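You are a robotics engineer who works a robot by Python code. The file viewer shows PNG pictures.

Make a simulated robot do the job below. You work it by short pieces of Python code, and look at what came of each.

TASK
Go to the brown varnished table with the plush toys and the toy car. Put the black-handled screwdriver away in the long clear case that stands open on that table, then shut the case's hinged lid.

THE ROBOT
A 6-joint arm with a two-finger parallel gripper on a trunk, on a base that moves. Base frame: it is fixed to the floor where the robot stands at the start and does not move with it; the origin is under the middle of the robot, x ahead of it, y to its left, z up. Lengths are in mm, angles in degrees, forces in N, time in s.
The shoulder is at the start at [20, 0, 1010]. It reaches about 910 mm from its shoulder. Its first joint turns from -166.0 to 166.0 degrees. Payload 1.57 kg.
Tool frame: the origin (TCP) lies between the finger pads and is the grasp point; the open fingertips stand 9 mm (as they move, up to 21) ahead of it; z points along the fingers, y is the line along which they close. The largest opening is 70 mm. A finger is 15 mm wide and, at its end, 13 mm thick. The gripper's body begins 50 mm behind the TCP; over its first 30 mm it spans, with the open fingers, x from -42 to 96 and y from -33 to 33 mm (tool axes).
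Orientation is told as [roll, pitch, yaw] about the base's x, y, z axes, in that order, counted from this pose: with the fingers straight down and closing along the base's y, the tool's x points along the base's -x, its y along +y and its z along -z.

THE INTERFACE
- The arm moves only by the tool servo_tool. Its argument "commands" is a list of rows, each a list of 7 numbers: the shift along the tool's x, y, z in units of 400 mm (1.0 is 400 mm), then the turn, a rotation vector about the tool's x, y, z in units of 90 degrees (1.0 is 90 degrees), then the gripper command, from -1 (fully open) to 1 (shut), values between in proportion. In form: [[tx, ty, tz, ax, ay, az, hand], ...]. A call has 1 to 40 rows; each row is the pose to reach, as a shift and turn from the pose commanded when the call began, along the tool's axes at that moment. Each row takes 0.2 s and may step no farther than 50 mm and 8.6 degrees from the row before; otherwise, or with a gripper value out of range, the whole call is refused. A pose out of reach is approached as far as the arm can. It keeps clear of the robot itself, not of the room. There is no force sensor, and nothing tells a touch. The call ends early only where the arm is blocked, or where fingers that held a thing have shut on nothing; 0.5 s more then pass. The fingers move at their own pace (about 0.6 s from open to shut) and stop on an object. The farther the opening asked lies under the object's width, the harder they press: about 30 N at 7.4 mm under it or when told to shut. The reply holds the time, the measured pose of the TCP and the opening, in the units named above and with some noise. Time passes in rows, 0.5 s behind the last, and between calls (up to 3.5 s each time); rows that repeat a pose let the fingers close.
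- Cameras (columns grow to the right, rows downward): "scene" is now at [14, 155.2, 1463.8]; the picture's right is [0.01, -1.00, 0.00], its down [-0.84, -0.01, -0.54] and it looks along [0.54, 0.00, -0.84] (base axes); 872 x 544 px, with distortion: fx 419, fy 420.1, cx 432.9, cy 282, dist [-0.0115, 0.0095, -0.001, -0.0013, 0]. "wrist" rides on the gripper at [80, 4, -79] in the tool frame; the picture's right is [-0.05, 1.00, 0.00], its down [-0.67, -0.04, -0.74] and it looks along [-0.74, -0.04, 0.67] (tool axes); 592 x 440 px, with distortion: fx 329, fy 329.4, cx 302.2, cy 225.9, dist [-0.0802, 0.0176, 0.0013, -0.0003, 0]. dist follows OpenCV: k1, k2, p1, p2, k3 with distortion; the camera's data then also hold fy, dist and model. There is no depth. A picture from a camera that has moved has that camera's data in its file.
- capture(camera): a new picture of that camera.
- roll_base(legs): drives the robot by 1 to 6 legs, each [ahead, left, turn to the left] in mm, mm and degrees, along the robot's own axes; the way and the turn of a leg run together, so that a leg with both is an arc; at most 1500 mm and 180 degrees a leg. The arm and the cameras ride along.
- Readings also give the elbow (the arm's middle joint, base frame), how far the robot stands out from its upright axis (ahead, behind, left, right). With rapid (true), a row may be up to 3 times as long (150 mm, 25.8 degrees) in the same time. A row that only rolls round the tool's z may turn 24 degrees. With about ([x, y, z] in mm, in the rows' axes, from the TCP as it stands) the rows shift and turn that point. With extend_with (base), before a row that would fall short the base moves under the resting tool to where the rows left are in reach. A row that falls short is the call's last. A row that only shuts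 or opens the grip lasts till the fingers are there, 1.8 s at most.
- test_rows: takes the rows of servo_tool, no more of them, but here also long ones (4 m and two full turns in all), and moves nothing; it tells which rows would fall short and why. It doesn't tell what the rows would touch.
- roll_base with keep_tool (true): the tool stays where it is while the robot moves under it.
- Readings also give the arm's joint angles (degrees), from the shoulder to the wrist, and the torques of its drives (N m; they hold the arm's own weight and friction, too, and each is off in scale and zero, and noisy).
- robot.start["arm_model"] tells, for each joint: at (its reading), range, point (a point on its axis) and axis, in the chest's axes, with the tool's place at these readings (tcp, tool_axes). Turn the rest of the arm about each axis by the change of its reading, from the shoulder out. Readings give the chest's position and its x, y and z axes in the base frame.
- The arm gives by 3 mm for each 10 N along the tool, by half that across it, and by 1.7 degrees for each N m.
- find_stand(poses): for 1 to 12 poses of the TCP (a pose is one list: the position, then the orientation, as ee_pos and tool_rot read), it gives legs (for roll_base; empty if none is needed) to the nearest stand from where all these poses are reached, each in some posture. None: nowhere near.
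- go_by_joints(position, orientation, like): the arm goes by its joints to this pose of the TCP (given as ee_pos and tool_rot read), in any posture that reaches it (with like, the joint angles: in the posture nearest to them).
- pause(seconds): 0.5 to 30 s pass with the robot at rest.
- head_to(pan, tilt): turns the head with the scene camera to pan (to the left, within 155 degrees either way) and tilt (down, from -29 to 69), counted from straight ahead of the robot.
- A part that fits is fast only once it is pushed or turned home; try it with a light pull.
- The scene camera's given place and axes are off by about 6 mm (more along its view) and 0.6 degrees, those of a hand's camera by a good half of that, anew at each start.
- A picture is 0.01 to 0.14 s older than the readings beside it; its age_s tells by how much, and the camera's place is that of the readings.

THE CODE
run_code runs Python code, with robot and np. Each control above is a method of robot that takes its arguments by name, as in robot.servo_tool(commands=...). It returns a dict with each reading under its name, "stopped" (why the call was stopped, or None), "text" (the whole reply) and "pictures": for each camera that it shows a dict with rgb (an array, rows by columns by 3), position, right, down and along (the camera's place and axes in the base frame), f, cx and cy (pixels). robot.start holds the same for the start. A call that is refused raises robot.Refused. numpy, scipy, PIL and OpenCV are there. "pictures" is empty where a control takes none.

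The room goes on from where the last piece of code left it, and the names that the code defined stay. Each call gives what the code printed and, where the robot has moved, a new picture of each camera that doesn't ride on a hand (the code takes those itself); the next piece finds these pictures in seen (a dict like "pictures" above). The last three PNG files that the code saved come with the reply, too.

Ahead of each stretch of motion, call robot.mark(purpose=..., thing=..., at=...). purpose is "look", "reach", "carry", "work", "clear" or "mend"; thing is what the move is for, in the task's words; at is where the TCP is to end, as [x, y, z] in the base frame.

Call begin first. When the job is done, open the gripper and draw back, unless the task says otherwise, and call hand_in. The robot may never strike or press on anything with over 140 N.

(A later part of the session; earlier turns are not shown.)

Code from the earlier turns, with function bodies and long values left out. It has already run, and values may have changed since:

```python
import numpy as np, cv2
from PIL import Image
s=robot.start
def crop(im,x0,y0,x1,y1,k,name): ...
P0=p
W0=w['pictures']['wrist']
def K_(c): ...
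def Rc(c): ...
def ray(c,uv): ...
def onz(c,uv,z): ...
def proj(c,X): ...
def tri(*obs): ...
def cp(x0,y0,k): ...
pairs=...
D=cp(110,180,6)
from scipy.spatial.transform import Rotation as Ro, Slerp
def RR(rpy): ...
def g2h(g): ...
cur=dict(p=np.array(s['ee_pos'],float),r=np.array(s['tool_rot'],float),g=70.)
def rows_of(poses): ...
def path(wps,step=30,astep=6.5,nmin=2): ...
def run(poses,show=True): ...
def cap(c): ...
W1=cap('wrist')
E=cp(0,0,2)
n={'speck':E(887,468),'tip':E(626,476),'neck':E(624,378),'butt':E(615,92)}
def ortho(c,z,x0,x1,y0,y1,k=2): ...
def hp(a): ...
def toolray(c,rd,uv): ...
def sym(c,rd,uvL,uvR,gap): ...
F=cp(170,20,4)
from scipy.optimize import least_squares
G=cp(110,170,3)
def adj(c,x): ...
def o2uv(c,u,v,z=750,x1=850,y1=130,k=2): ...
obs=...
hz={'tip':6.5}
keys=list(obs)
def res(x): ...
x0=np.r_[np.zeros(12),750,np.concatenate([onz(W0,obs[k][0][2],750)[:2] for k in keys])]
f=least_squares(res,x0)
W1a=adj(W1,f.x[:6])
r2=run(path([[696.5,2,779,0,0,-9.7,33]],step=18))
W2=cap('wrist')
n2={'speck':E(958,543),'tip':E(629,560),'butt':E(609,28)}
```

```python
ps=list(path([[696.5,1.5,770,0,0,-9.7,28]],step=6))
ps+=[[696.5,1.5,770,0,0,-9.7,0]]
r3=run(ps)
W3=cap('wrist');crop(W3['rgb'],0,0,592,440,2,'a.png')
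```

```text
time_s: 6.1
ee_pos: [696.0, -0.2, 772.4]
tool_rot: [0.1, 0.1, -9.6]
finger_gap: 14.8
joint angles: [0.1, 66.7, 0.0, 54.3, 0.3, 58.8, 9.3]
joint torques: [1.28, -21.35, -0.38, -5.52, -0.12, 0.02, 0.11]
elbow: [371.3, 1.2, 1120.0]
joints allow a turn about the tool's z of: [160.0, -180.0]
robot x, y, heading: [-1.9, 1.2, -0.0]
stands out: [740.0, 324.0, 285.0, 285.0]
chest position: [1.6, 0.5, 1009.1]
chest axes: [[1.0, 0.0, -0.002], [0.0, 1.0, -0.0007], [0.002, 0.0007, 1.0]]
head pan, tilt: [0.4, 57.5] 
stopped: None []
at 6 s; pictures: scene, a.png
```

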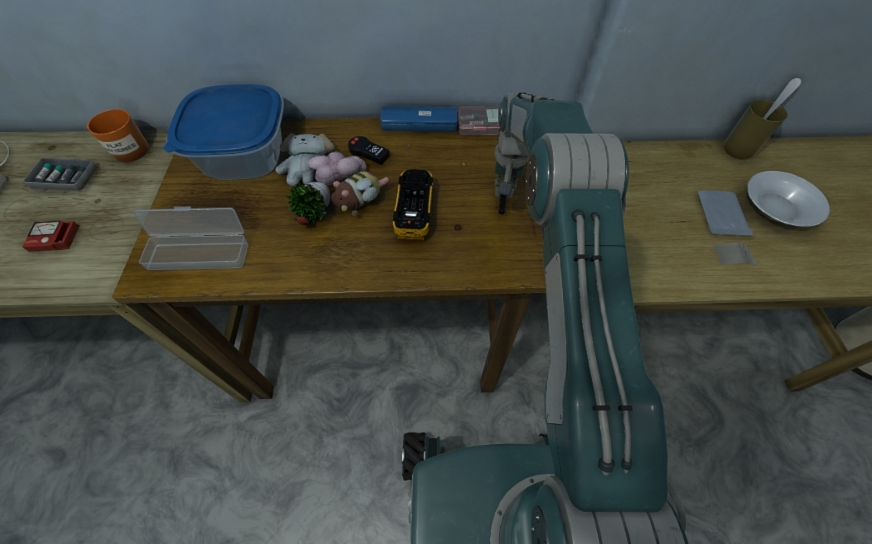

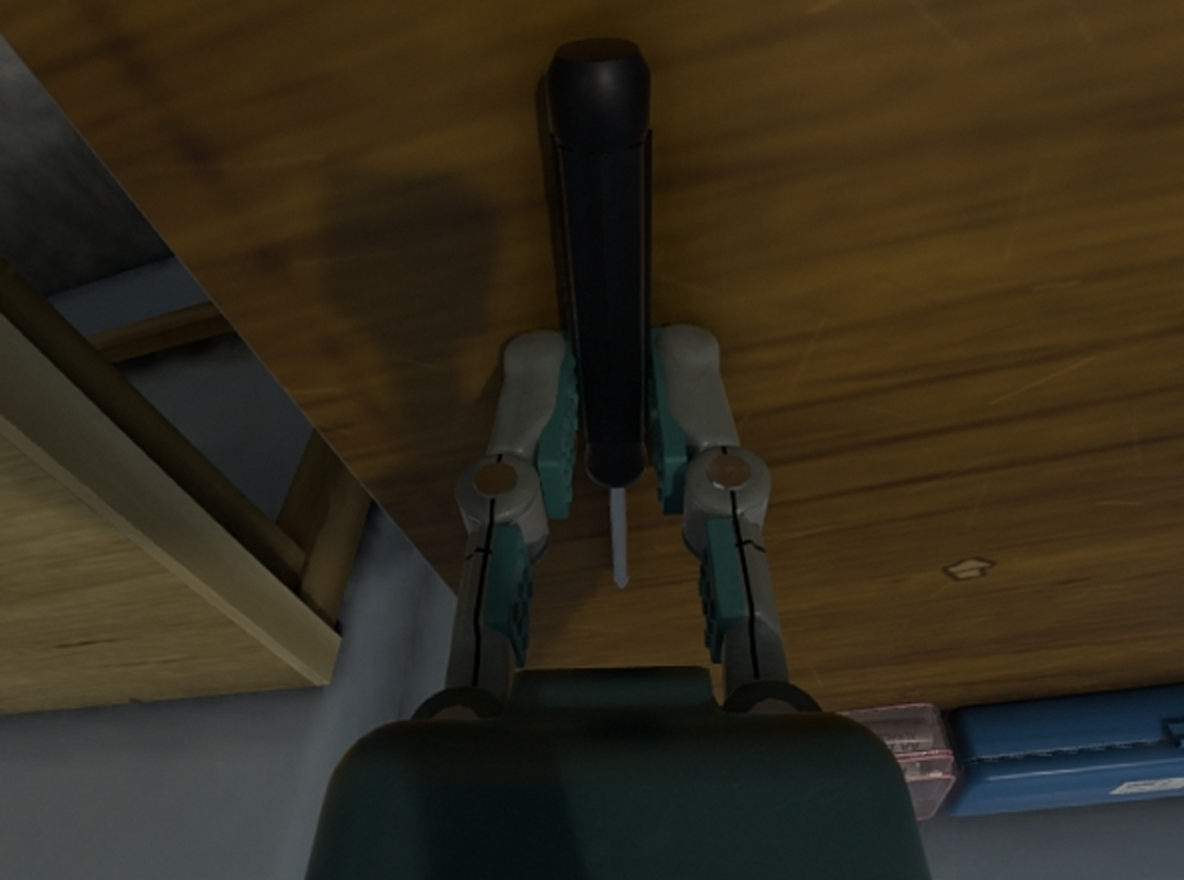

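```python
robot.mark(purpose='carry',thing='black-handled screwdriver',at=[528,640,775])
ps=path([[692,1.5,815,0,0,-9.7,0],[610,0,880,0,0,40,0],[525,0,890,0,0,92,0]],step=30,astep=8)
print(len(ps),robot.test_rows(commands=rows_of(ps))['text'])
r4=run(ps)
W4=cap('wrist');crop(W4['rgb'],0,0,592,440,2,'a.png')
P4=cap('scene')
robot.mark(purpose='look',thing='floor on the way to the long clear case',at=[525,0,890])
h=robot.head_to(pan=60,tilt=60)
```

```text
18 every row is in reach
Traceback (most recent call last):
  File "code11", line 5, in <module>
    r4=run(ps)
  File "code4", line 24, in run
    r=robot.servo_tool(commands=rows_of(poses))
Refused: row 7 steps farther than a row can; nothing moved
at 6 s; pictures: scene
```

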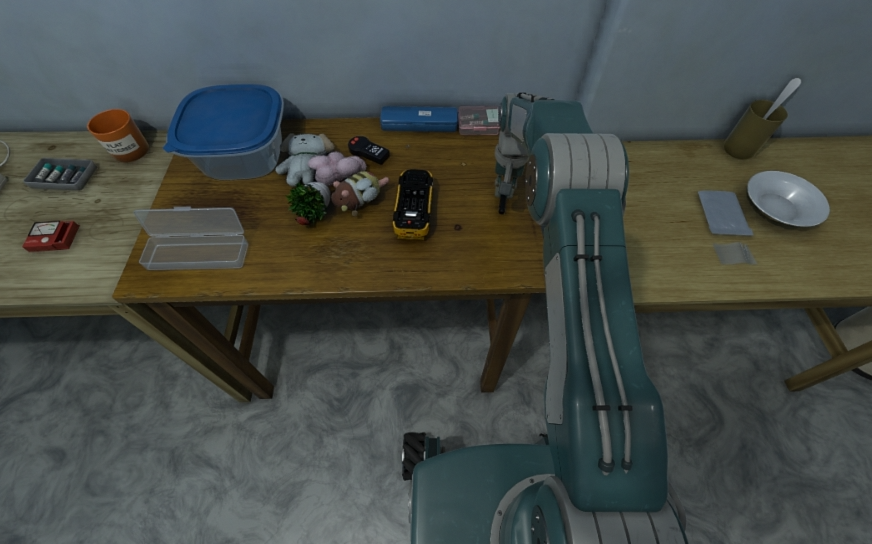

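```python
_path=path
def path(wps,step=30,astep=8,nmin=2):
    n=nmin
    while True:
        ps=_path(wps,step,astep,n)
        Q=np.vstack([[*cur['p'],*cur['r'],cur['g']],ps])
        if np.linalg.norm(np.diff(Q[:,:3],axis=0),axis=1).max()<48 and np.linalg.norm(np.diff(Q[:,3:6],axis=0),axis=1).max()<8.3: return ps
        n=len(ps)+1
robot.mark(purpose='carry',thing='black-handled screwdriver',at=[528,640,775])
ps=path([[692,1.5,815,0,0,-9.7,0],[610,0,880,0,0,40,0],[525,0,890,0,0,92,0]],step=30,astep=8)
r4=run(ps)
W4=cap('wrist');crop(W4['rgb'],0,0,592,440,2,'a.png')
P4=cap('scene');Image.fromarray(P4['rgb']).save('b.png')
robot.mark(purpose='look',thing='floor on the way to the long clear case',at=[525,0,890])
h=robot.head_to(pan=60,tilt=60)
```

```text
time_s: 11.2
ee_pos: [525.0, -1.5, 891.8]
tool_rot: [-0.2, 0.1, 91.9]
finger_gap: 14.8
joint angles: [0.2, 30.4, 0.0, 102.9, -0.1, 46.5, -92.2]
joint torques: [0.94, -15.21, -0.81, -5.03, -0.13, -0.05, 0.16]
elbow: [234.9, -0.5, 1304.4]
joints allow a turn about the tool's z of: [260.0, -80.0]
robot x, y, heading: [-1.9, 1.2, -0.0]
stands out: [571.0, 325.0, 285.0, 285.0]
chest position: [1.0, 0.5, 1009.1]
chest axes: [[1.0, 0.0, -0.0014], [0.0, 1.0, -0.0007], [0.0014, 0.0007, 1.0]]
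head pan, tilt: [0.4, 57.5] 
stopped: None []
at 13 s; pictures: scene, a.png, b.png
```

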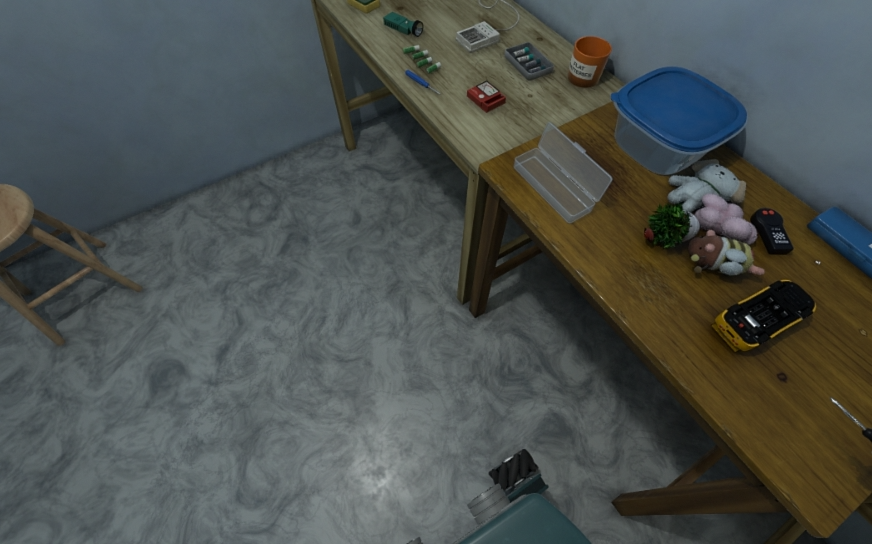

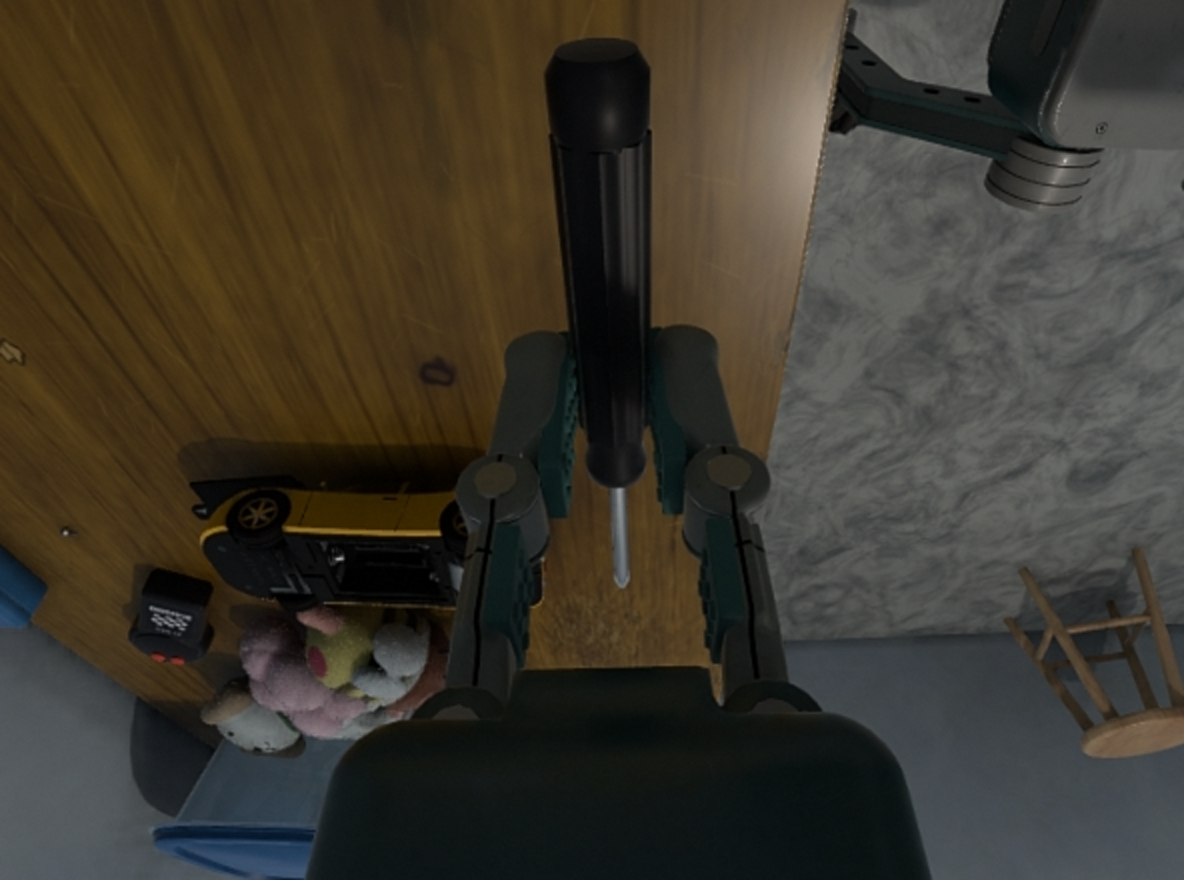

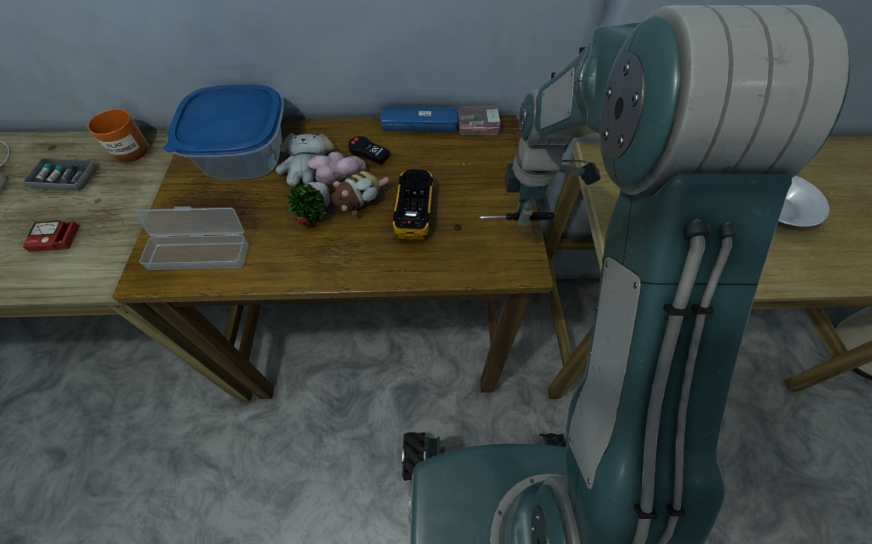

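```python
P5=seen['scene'];print(P5['position'],h['text'])
for uv in [(476,316),(462,303),(615,505),(142,291),(62,345)]: print(onz(P5,uv,0).round())
print('knot',tri((W0,pairs['knot'][0]),(W4,E(437,372))))
print('speck',tri((W2,n2['speck']),(W4,E(10,352))))
pb=onz(P0,(309,219),750);print('pot',pb)
for z in (780,800,820): print(z,onz(P0,(307,203),z).round(),onz(P0,(289,203),z).round())
crop(P5['rgb'],490,100,720,270,5,'a.png')
```

```text
[ -23.1  215.1 1460.7] time_s: 12.8
ee_pos: [525.0, -1.5, 891.7]
tool_rot: [-0.1, 0.1, 91.8]
finger_gap: 14.8
joint angles: [0.2, 30.4, 0.0, 102.8, -0.1, 46.5, -92.1]
joint torques: [0.6, -15.31, -0.66, -5.11, -0.08, 0.03, 0.13]
elbow: [234.9, -0.5, 1304.4]
robot x, y, heading: [-1.9, 1.2, -0.0]
stands out: [571.0, 325.0, 352.0, 285.0]
chest position: [1.0, 0.6, 1009.1]
chest axes: [[1.0, 0.0, -0.0014], [0.0, 1.0, -0.0007], [0.0014, 0.0007, 1.0]]
head pan, tilt: [60.0, 60.0]
[465. 731.   0.]
[448. 805.   0.]
[487. -26.   0.]
[-626. 1487.    0.]
[-928. 1397.    0.]
knot (array([600.1, 101.4, 759.6]), [0.8, 0.8])
speck (array([782.7,  80.4, 761.7]), [1.3, 1.3])
pot [630.81579538 435.2765358  750.        ]
780 [651. 435. 780.] [650. 475. 780.]
800 [632. 427. 800.] [632. 466. 800.]
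820 [613. 419. 820.] [613. 456. 820.]
at 13 s; pictures: a.png
```

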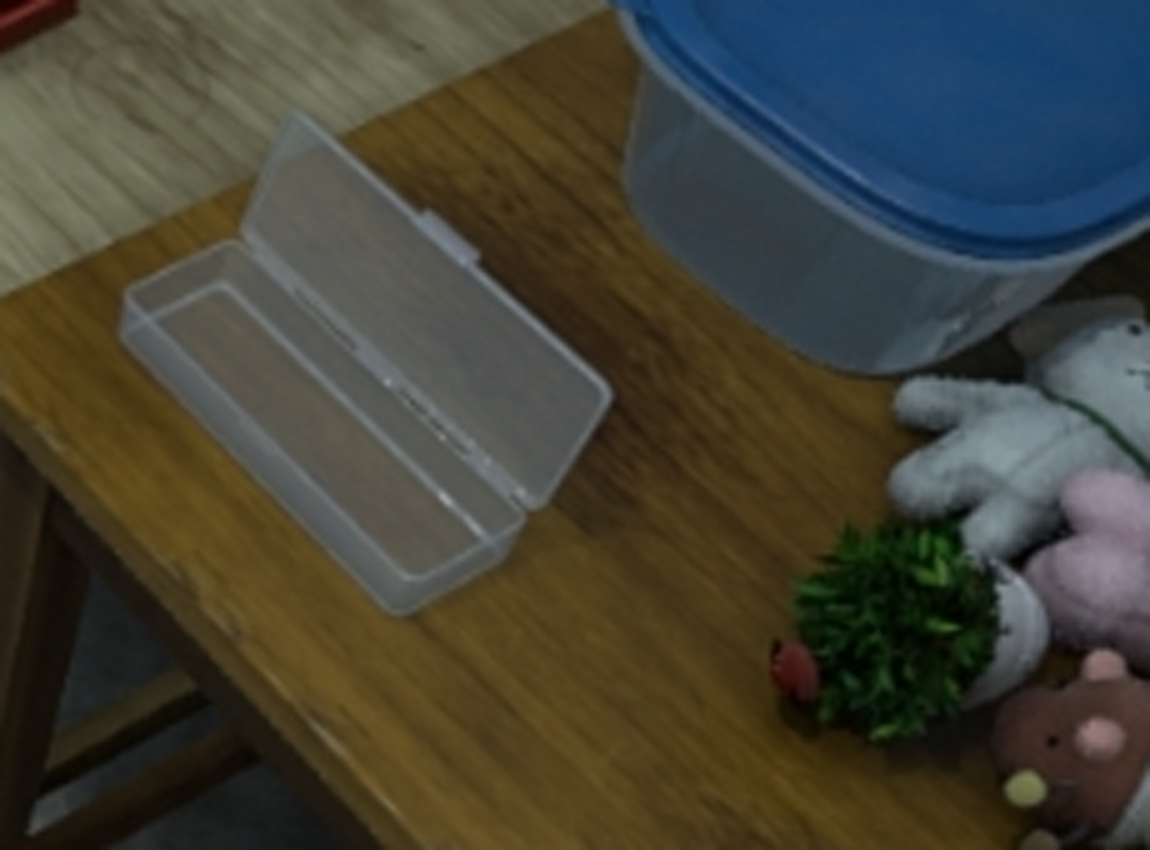

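```python
for nm,c,uv in [('W0',W0,pairs['knot'][0]),('P0',P0,pairs['knot'][1]),('W4',W4,E(437,372)),('P5',P5,(782.5,377))]: print('knot',nm,onz(c,uv,750).round(1))
for nm,c,uv in [('W0',W0,pairs['speck'][0]),('P0',P0,pairs['speck'][1]),('W1',W1,n['speck']),('W2',W2,n2['speck']),('W3',W3,E(970,568)),('W4',W4,E(10,352)),('P5',P5,(863,332))]: print('speck',nm,onz(c,uv,750).round(1))
print(toolray(W4,r4,(302,226)),toolray(W3,r3,(302,226)),toolray(W0,s,(302,226)))
obs['knot']+=[('w',W4,E(437,372)),('s',P5,(782.5,377))]
obs['speck']+=[('w',W2,n2['speck']),('w',W3,E(970,568)),('w',W4,E(10,352))]
obs['tip']+=[('w',W2,n2['tip'])]
f=least_squares(res,x0,loss='soft_l1');np.set_printoptions(suppress=True);print(f.x.round(2),f.cost,np.round(f.fun,1))
Image.fromarray(np.clip(np.hstack([ortho(c,750,440,850,-90,200,1.5) for c in (P0,W0,W4)])*1.7,0,255).astype(np.uint8)).save('a.png')
```

```text
knot W0 [608.1 105.3 750. ]
knot P0 [611. 105. 750.]
knot W4 [602.9 108.9 750. ]
knot P5 [612.5  99.9 750. ]
speck W0 [805.3  85.9 750. ]
speck P0 [810.1  86.4 750. ]
speck W1 [801.9  85.7 750. ]
speck W2 [800.2  86.3 750. ]
speck W3 [802.6  87.5 750. ]
speck W4 [798.7  91.1 750. ]
speck P5 [812.3  81.6 750. ]
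(array([ 81.7472947 ,   3.83097417, -79.37130115]), array([-0.74482052, -0.03883529,  0.66613378])) (array([ 80.89927833,   3.3146289 , -79.35326081]), array([-0.74478129, -0.03698095,  0.66628315])) (array([ 81.34234597,   1.71941836, -79.5612742 ]), array([-0.74520478, -0.04012601,  0.66562733]))
[ -1.1   -0.64  -2.68   0.36   0.11   0.05  -0.47  -0.18  13.98  -0.22
   0.1    0.05 750.87 603.05 104.74 797.63  86.32 983.35 -61.79 454.15
 -78.7  456.91 -19.02 773.46 -12.03] 12.570501741478296 [-0.4 -0.3 -1.1  1.2  0.4  0.2 -0.1 -0.   2.  -0.4  0.2  0.1 -0.7  0.5
  0.2  0.6  0.2  0.8  0.   0.   1.3 -0.2  0.   0.1  2.5 -0.3  0.3  2.9
 -3.  -1.7 -0.3 -0.5  0.1  0.2  0.1  0.1 -0.2 -0.1 -0.3 -0.2 -0.3 -0.3
 -0.6 -1.1  0.2 -0.6  0.2 -0.4  0.2 -0.5 -0.1  0.6]
at 13 s; pictures: a.png
```

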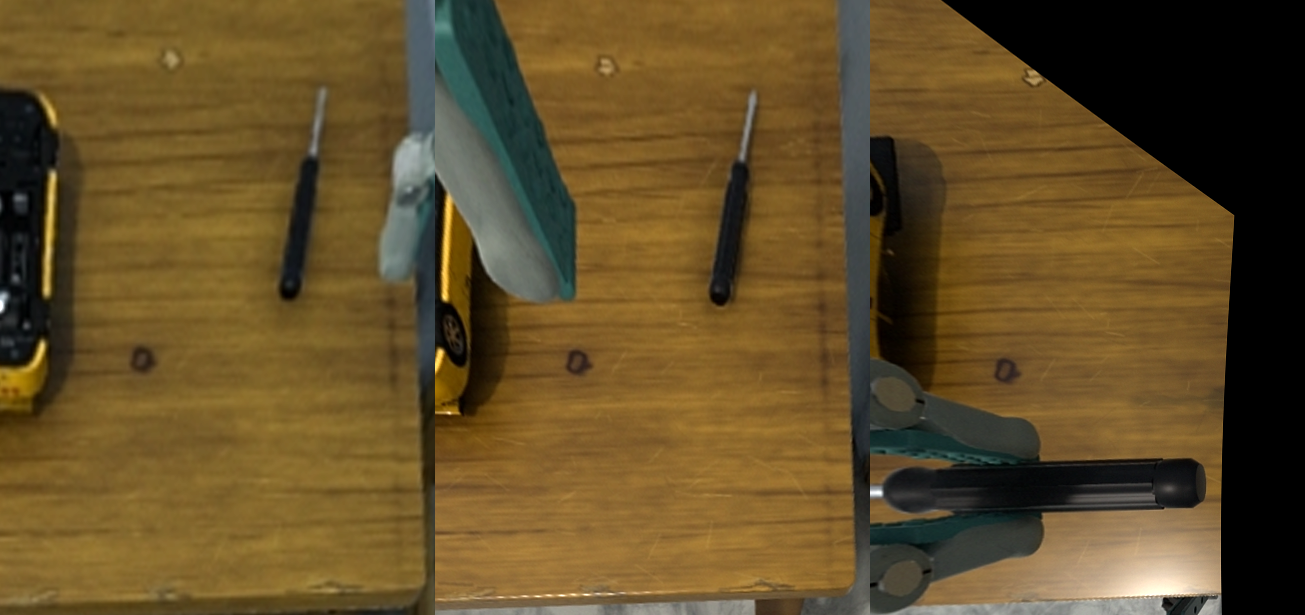

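```python
xw=f.x[:6].copy();xs_=f.x[6:12].copy()
P0a=adj(P0,xs_)
print([onz(P0a,D(*uv),751).round(1) for uv in [(228,540),(797,526),(830,378),(285,391)]])
robot.mark(purpose='carry',thing='black-handled screwdriver',at=[523,630,775])
robot.head_to(pan=0,tilt=57.5)
r6=robot.roll_base(legs=[[0,575,0]])
print(r6['text'],r6['stopped'])
W6=cap('wrist');crop(W6['rgb'],0,0,592,440,2,'a.png')
P6=cap('scene');crop(P6['rgb'],390,160,620,310,5,'b.png')
```

```text
[array([488.3, 731.4, 751. ]), array([495.4, 542. , 751. ]), array([557.8, 545.9, 751. ]), array([550.7, 734.5, 751. ])]
time_s: 17.9
ee_pos: [524.8, 567.2, 892.4]
tool_rot: [-0.2, 0.0, 91.9]
finger_gap: 14.8
joint angles: [0.5, 30.4, 0.0, 102.8, 0.1, 46.5, -92.5]
joint torques: [0.57, -14.68, -0.66, -4.92, -0.19, 0.05, 0.14]
elbow: [235.5, 571.3, 1302.2]
robot x, y, heading: [-0.2, 571.3, -0.0]
stands out: [571.0, 326.0, 308.0, 308.0]
chest position: [0.9, 573.1, 1009.4]
chest axes: [[1.0, -0.0017, -0.0014], [0.0017, 1.0, -0.0013], [0.0014, 0.0013, 1.0]]
head pan, tilt: [-0.1, 57.5] None
at 18 s; pictures: scene, a.png, b.png
```

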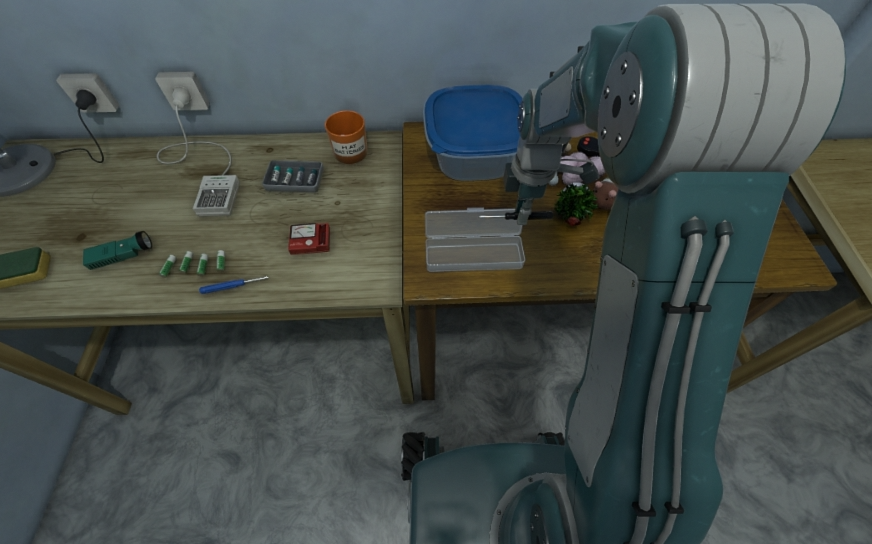

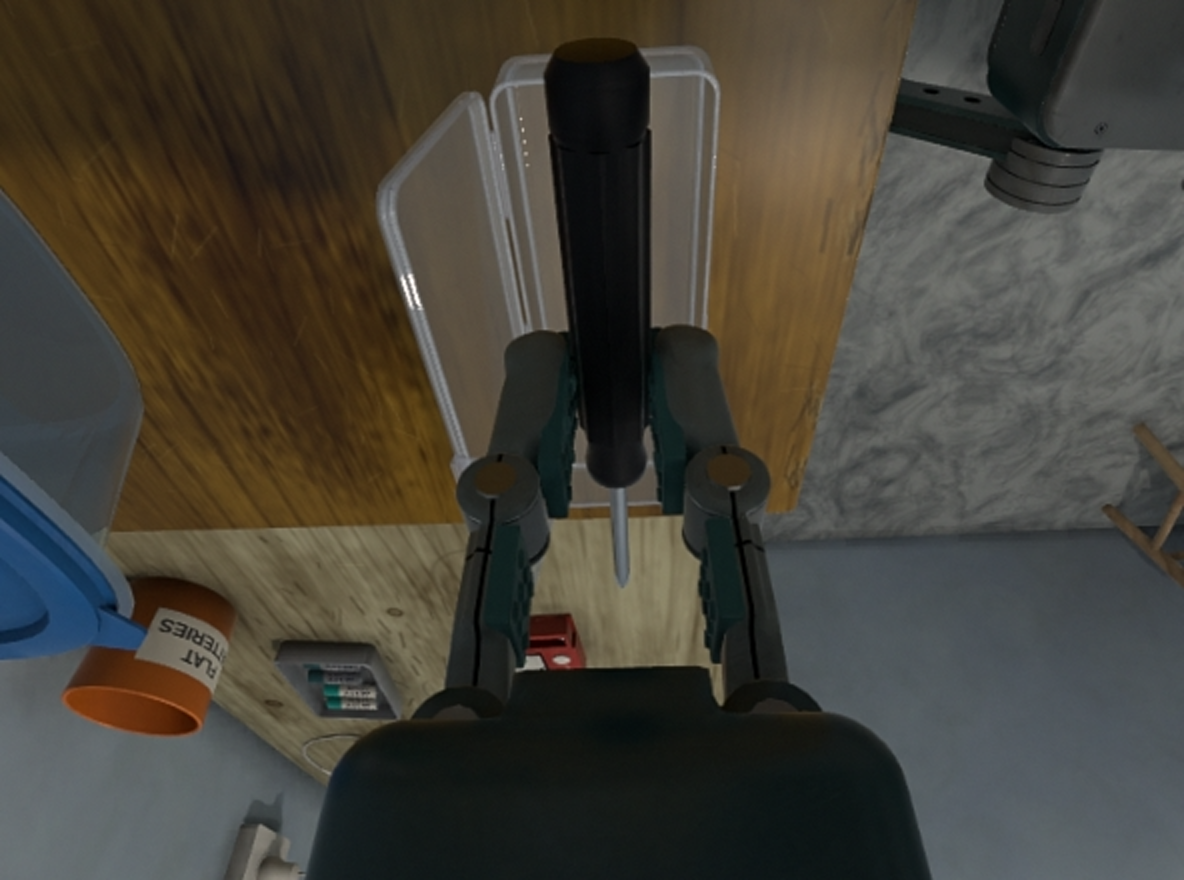

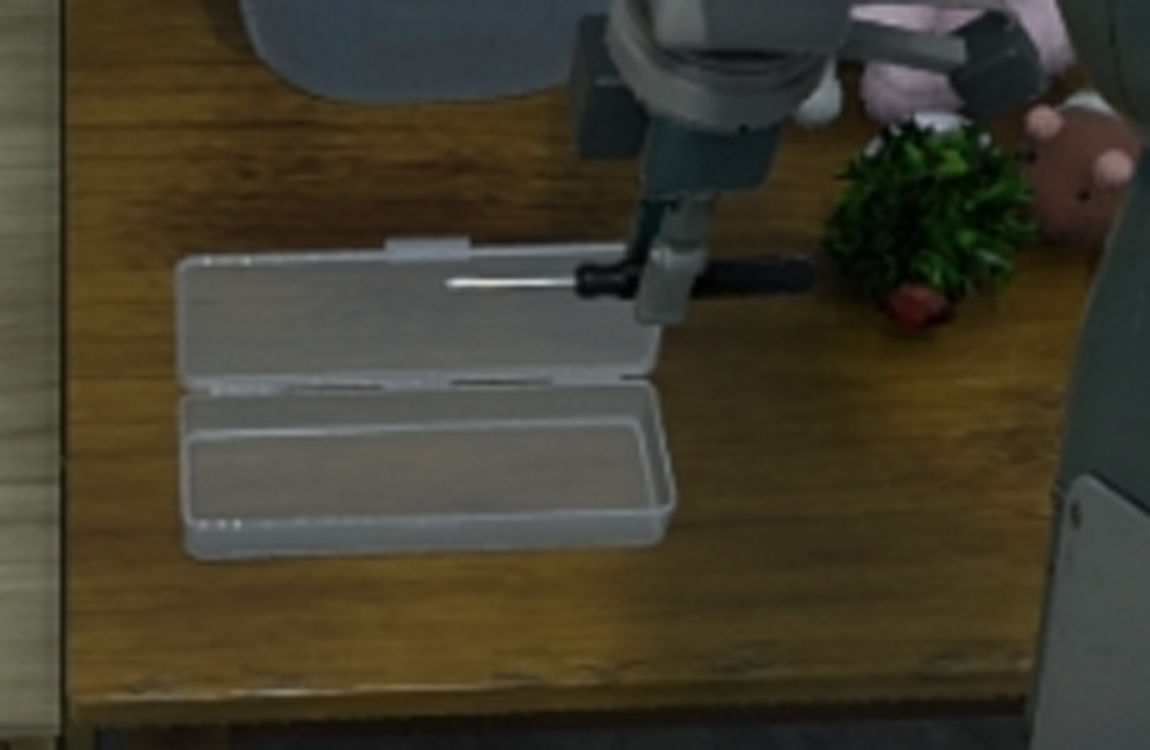

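```python
P6a=adj(P6,xs_);W6a=adj(W6,xw);P5a=adj(P5,xs_)
H=cp(390,160,5)
print('rimFR',tri((P0a,D(768,486)),(P6a,H(677,510))),tri((W6a,E(720,72)),(P6a,H(677,510))))
print('rimBR',tri((P0a,D(806,333)),(P6a,H(654,382))),tri((W6a,E(489,83)),(P6a,H(654,382))))
print('rimFL',tri((P0a,D(175,497)),(P6a,H(182,526))))
print('rimBL',tri((P0a,D(240,346)),(P6a,H(181,396))))
print('lidL',tri((P0a,D(140,184)),(P6a,H(178,260))))
print('lidR',tri((P0a,D(742,169)),(W6a,E(376,195))))
print('tabL',tri((P0a,D(384,160)),(P6a,H(386,240))),'tabR',tri((P0a,D(486,158)),(P6a,H(469,237))))
def model(cx,cy,yaw,L,Wd,Hh,ang,lt=4):
    R=Ro.from_euler('z',yaw,degrees=True).as_matrix();c=np.array([cx,cy,751.])
    rect=lambda z:np.array([[-Wd/2,-L/2,z],[Wd/2,-L/2,z],[Wd/2,L/2,z],[-Wd/2,L/2,z],[-Wd/2,-L/2,z]])
    hg=np.array([Wd/2+1.5,0,Hh]);Rl=Ro.from_euler('y',ang,degrees=True).as_matrix()
    ls=[rect(0),rect(Hh),(rect(Hh)-hg)@Rl.T+hg,(rect(Hh+lt)-hg)@Rl.T+hg]
    return [l@R.T+c for l in ls]
def draw(c,ls,box,k,name):
    x0,y0,x1,y1=box
    im=cv2.resize(np.clip(c['rgb'][y0:y1,x0:x1]*1.4,0,255).astype(np.uint8),None,fx=k,fy=k,interpolation=cv2.INTER_CUBIC)
    for l,col in zip(ls,[(255,0,0),(0,255,0),(0,128,255),(255,255,0)]*3):
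        pts=np.vstack([np.linspace(a,b,10) for a,b in zip(l[:-1],l[1:])])
        uv=(proj(c,pts)-[x0,y0]+.5)*k-.5
        cv2.polylines(im,[uv.round().astype(np.int32)],False,col,1)
    Image.fromarray(im).save(name)
m=model(522,639,2.1,190,63,26,108)
draw(W6a,m,(160,0,400,280),4,'a.png');draw(P6a,m,(410,190,550,285),8,'b.png');draw(P0a,m,(120,190,270,285),8,'c.png')
```

```text
rimFR (array([495.4, 542.6, 774.2]), [0.0, 0.0]) (array([493.3, 543.3, 777.1]), [0.1, 0.1])
rimBR (array([557.9, 544.8, 776. ]), [0.0, 0.0]) (array([557.1, 545. , 776.9]), [0.1, 0.1])
rimFL (array([491. , 738.1, 771.4]), [0.5, 0.5])
rimBL (array([553.5, 738.7, 772.8]), [0.2, 0.2])
lidL (array([568.4, 739.1, 838.1]), [0.4, 0.4])
lidR (array([573. , 545. , 841.3]), [0.6, 0.6])
tabL (array([573.5, 658.8, 844. ]), [0.1, 0.1]) tabR (array([575.1, 626.6, 843.7]), [0.2, 0.2])
at 18 s; pictures: a.png, b.png, c.png
```

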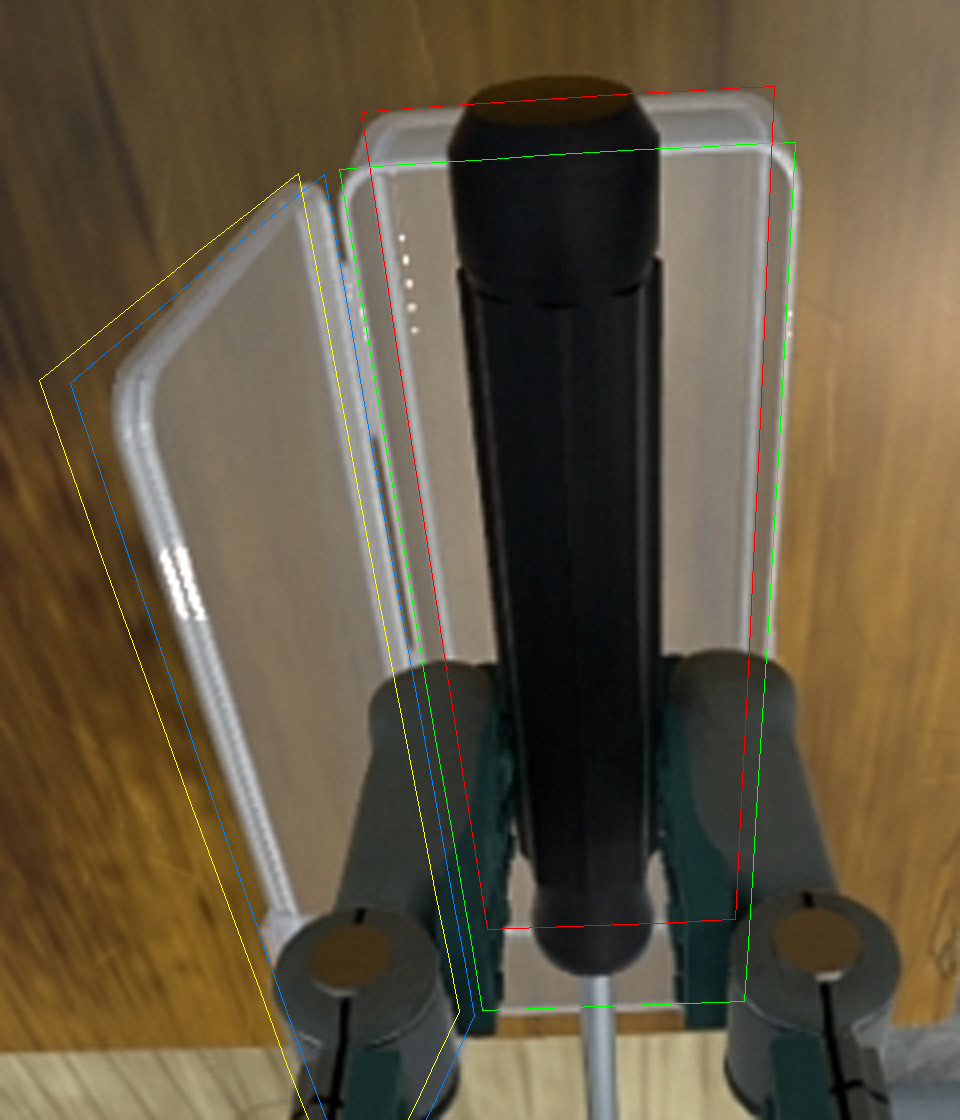

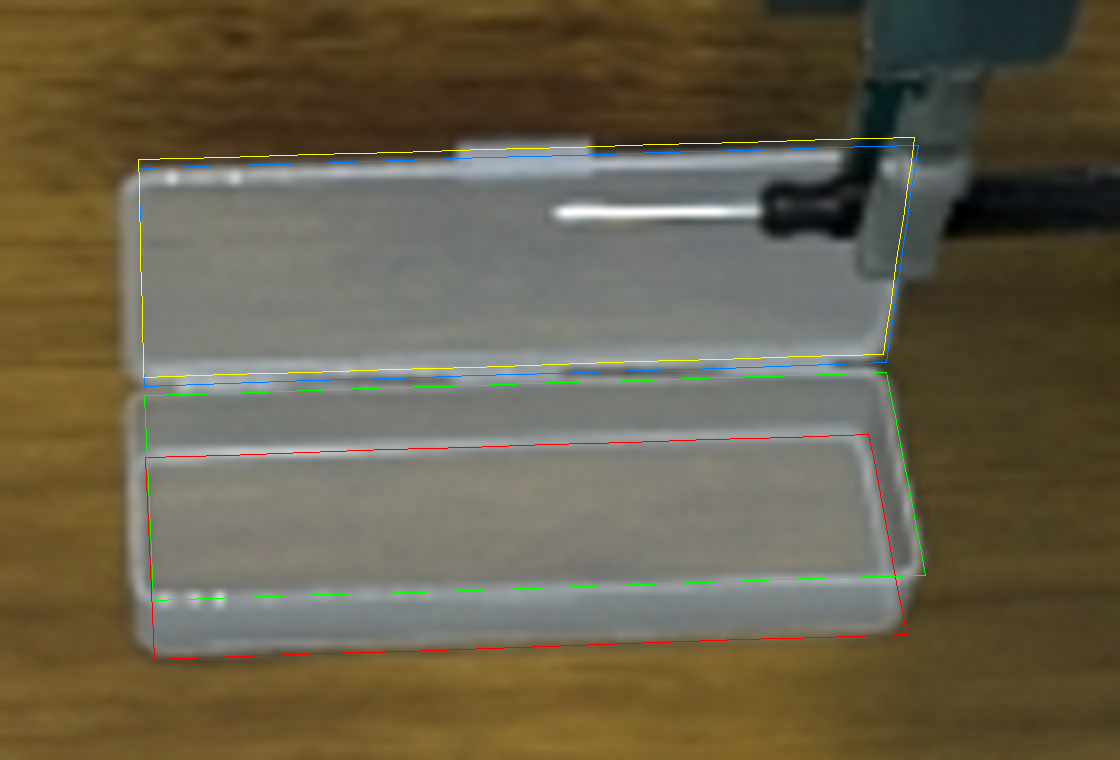

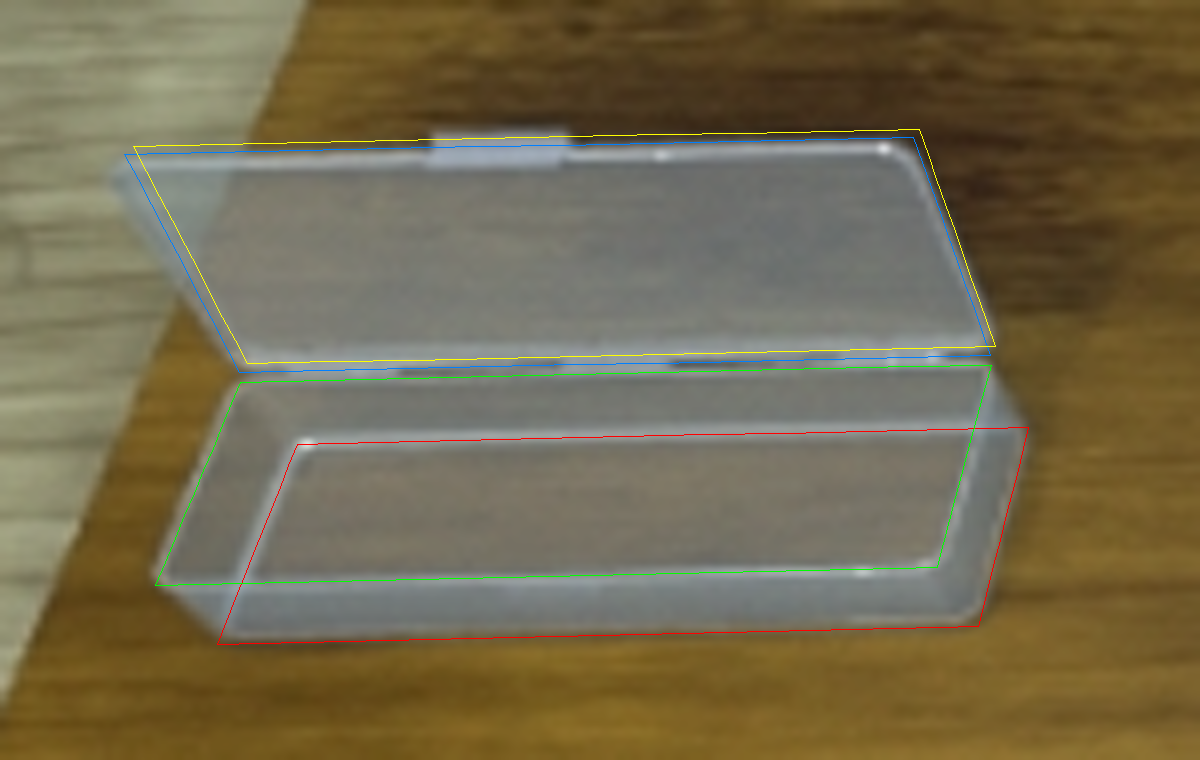

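```python
cur.update(p=np.array([524.9,567.5,892.2]),r=np.array([-0.15,0,91.9]))
robot.mark(purpose='carry',thing='black-handled screwdriver',at=[521,628,775])
ps=path([[519,620,850,-4,0,92.1,0],[519,627.5,805,-4,0,92.1,0],[521,627.5,775,-4,0,92.1,0]],step=18)
r7=run(ps)
W7=cap('wrist');crop(W7['rgb'],0,0,592,440,2,'a.png')
P7=cap('scene');crop(P7['rgb'],390,160,620,310,5,'b.png')
```

```text
time_s: 20.3
ee_pos: [520.4, 632.0, 775.3]
tool_rot: [-3.8, 0.2, 91.6]
finger_gap: 14.8
joint angles: [-6.8, 42.0, 0.0, 106.6, -1.1, 27.4, -84.1]
joint torques: [0.6, -16.46, -0.46, -4.27, -0.1, -0.14, 0.12]
elbow: [288.4, 605.2, 1254.4]
joints allow a turn about the tool's z of: [250.0, -80.0]
robot x, y, heading: [-1.9, 568.9, -0.2]
stands out: [559.0, 326.0, 308.0, 309.0]
chest position: [1.0, 573.5, 1009.4]
chest axes: [[1.0, -0.0018, -0.0015], [0.0018, 1.0, -0.001], [0.0015, 0.001, 1.0]]
head pan, tilt: [-0.1, 57.5] 
stopped: None []
at 20 s; pictures: scene, a.png, b.png
```

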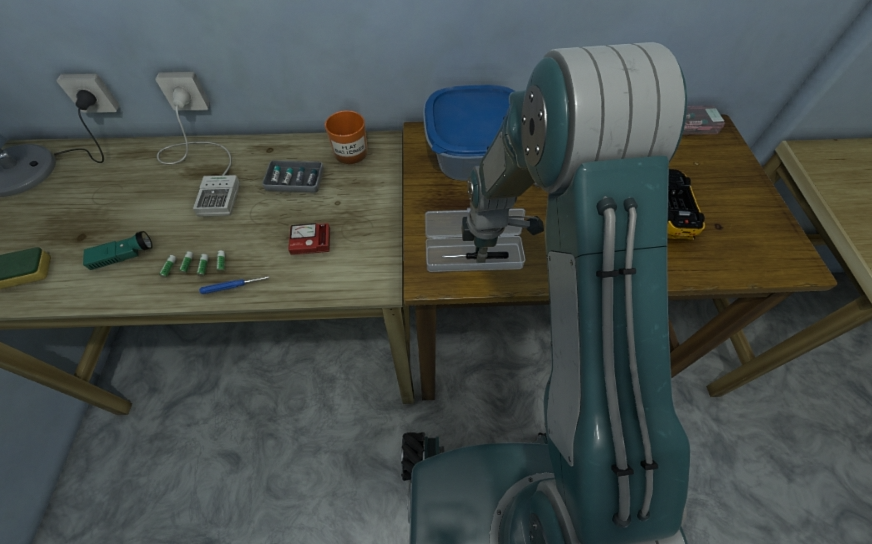

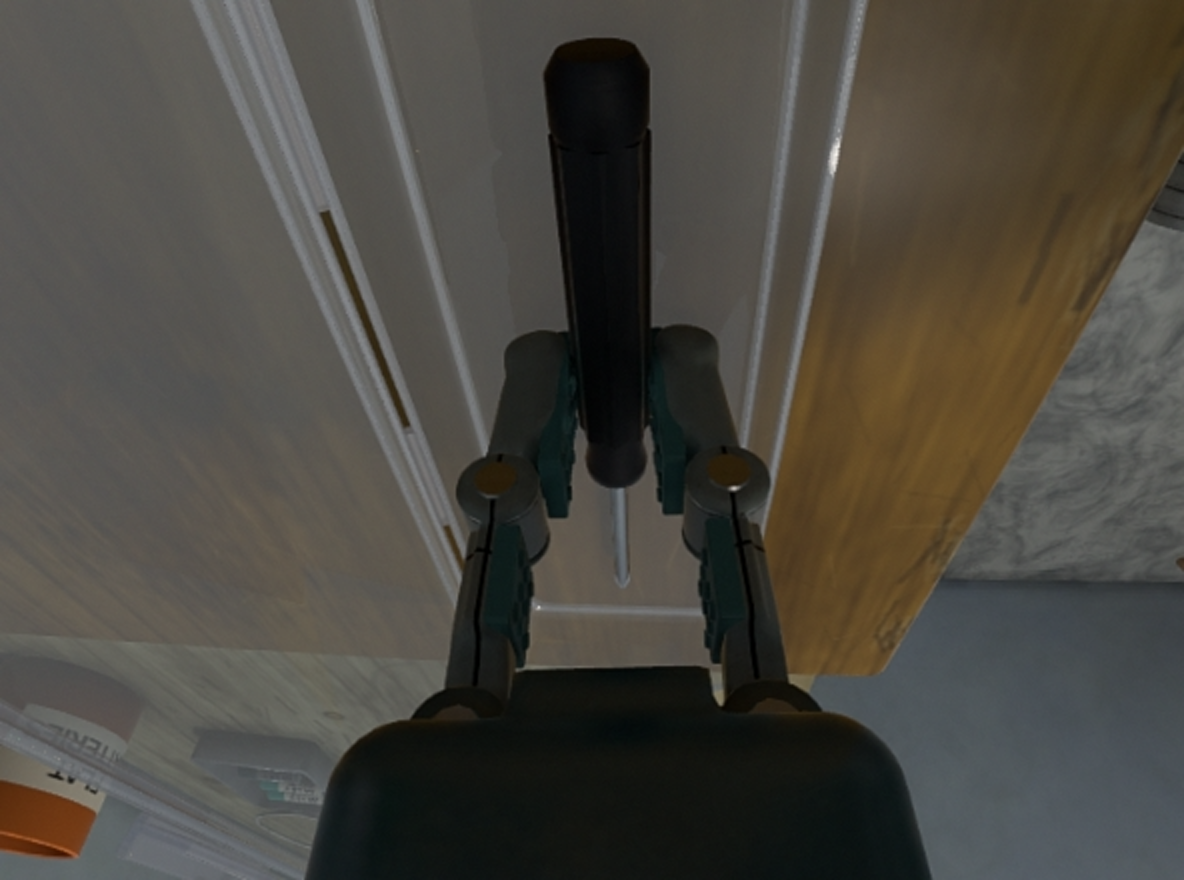

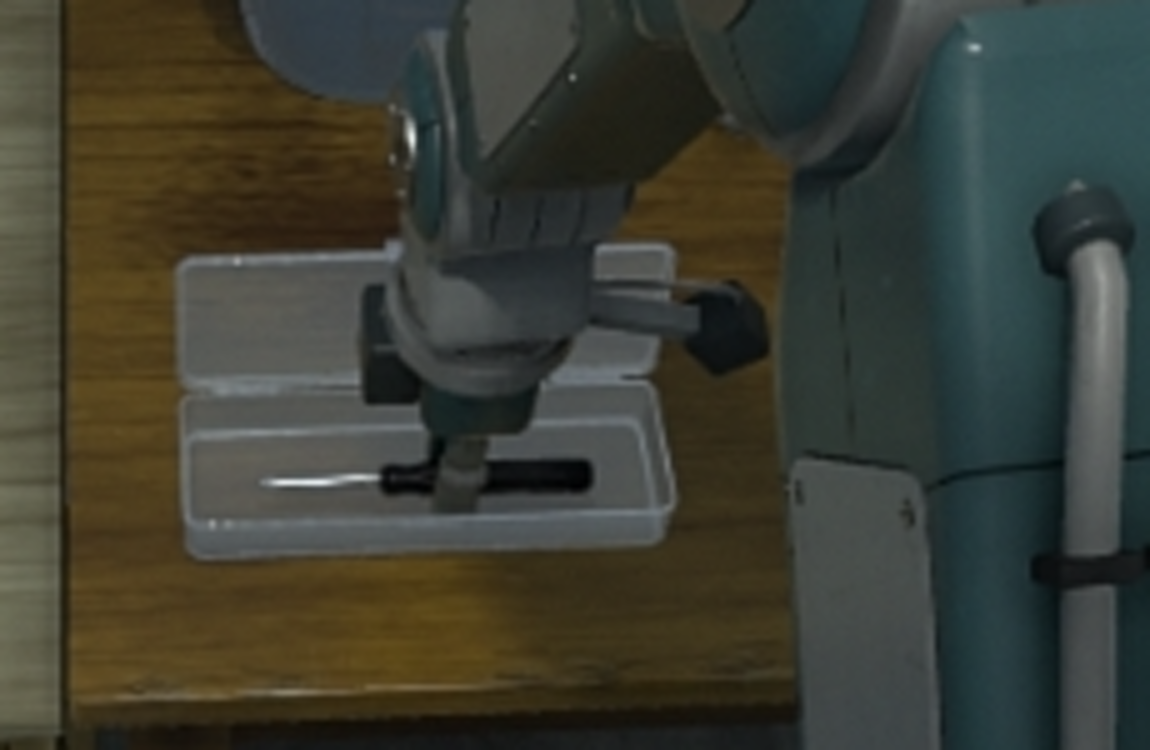

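```python
print(W6['position'],W7['position'],toolray(W7,r7,(0,0))[0],toolray(W6,r6,(0,0))[0])
cur.update(p=np.array([520.7,631.5,775.2]),r=np.array([-4,0,91.9]))
robot.mark(purpose='clear',thing='black-handled screwdriver',at=[518,634,872])
op=[520.7,631.5,775.2,-4,0,91.9,22]
cur['g']=22.
ps=[op,op]+list(path([[518.5,631.5,810,-4,0,91.9,22],[519,634,872,-4,0,91.9,22]],step=22))
r8=run(ps)
W8=cap('wrist');crop(W8['rgb'],0,0,592,440,2,'a.png')
P8=cap('scene');crop(P8['rgb'],390,160,620,310,5,'b.png')
m=model(522,641,2.1,192,64,26,100,3)
draw(adj(W8,xw),m,(100,0,420,280),4,'c.png')
```

```text
[522.6 485.4 970.5] [513.8 548.6 854.8] [ 83.46020079   3.65696768 -79.62657516] [ 81.68208627   4.63823427 -78.11666637]
time_s: 23.0
ee_pos: [519.7, 631.9, 871.4]
tool_rot: [-3.8, 0.3, 92.2]
finger_gap: 22.1
joint angles: [-7.0, 30.8, 0.0, 106.5, -0.8, 38.8, -84.8]
joint torques: [0.87, -15.07, -0.33, -5.07, -0.13, -0.07, 0.14]
elbow: [236.9, 598.3, 1301.3]
joints allow a turn about the tool's z of: [250.0, -80.0]
robot x, y, heading: [-2.0, 568.9, -0.2]
stands out: [558.0, 326.0, 308.0, 309.0]
chest position: [0.8, 573.5, 1009.4]
chest axes: [[1.0, -0.0018, -0.0014], [0.0018, 1.0, -0.0009], [0.0014, 0.0009, 1.0]]
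head pan, tilt: [-0.1, 57.5] 
stopped: None []
at 23 s; pictures: scene, a.png, b.png, c.png
```

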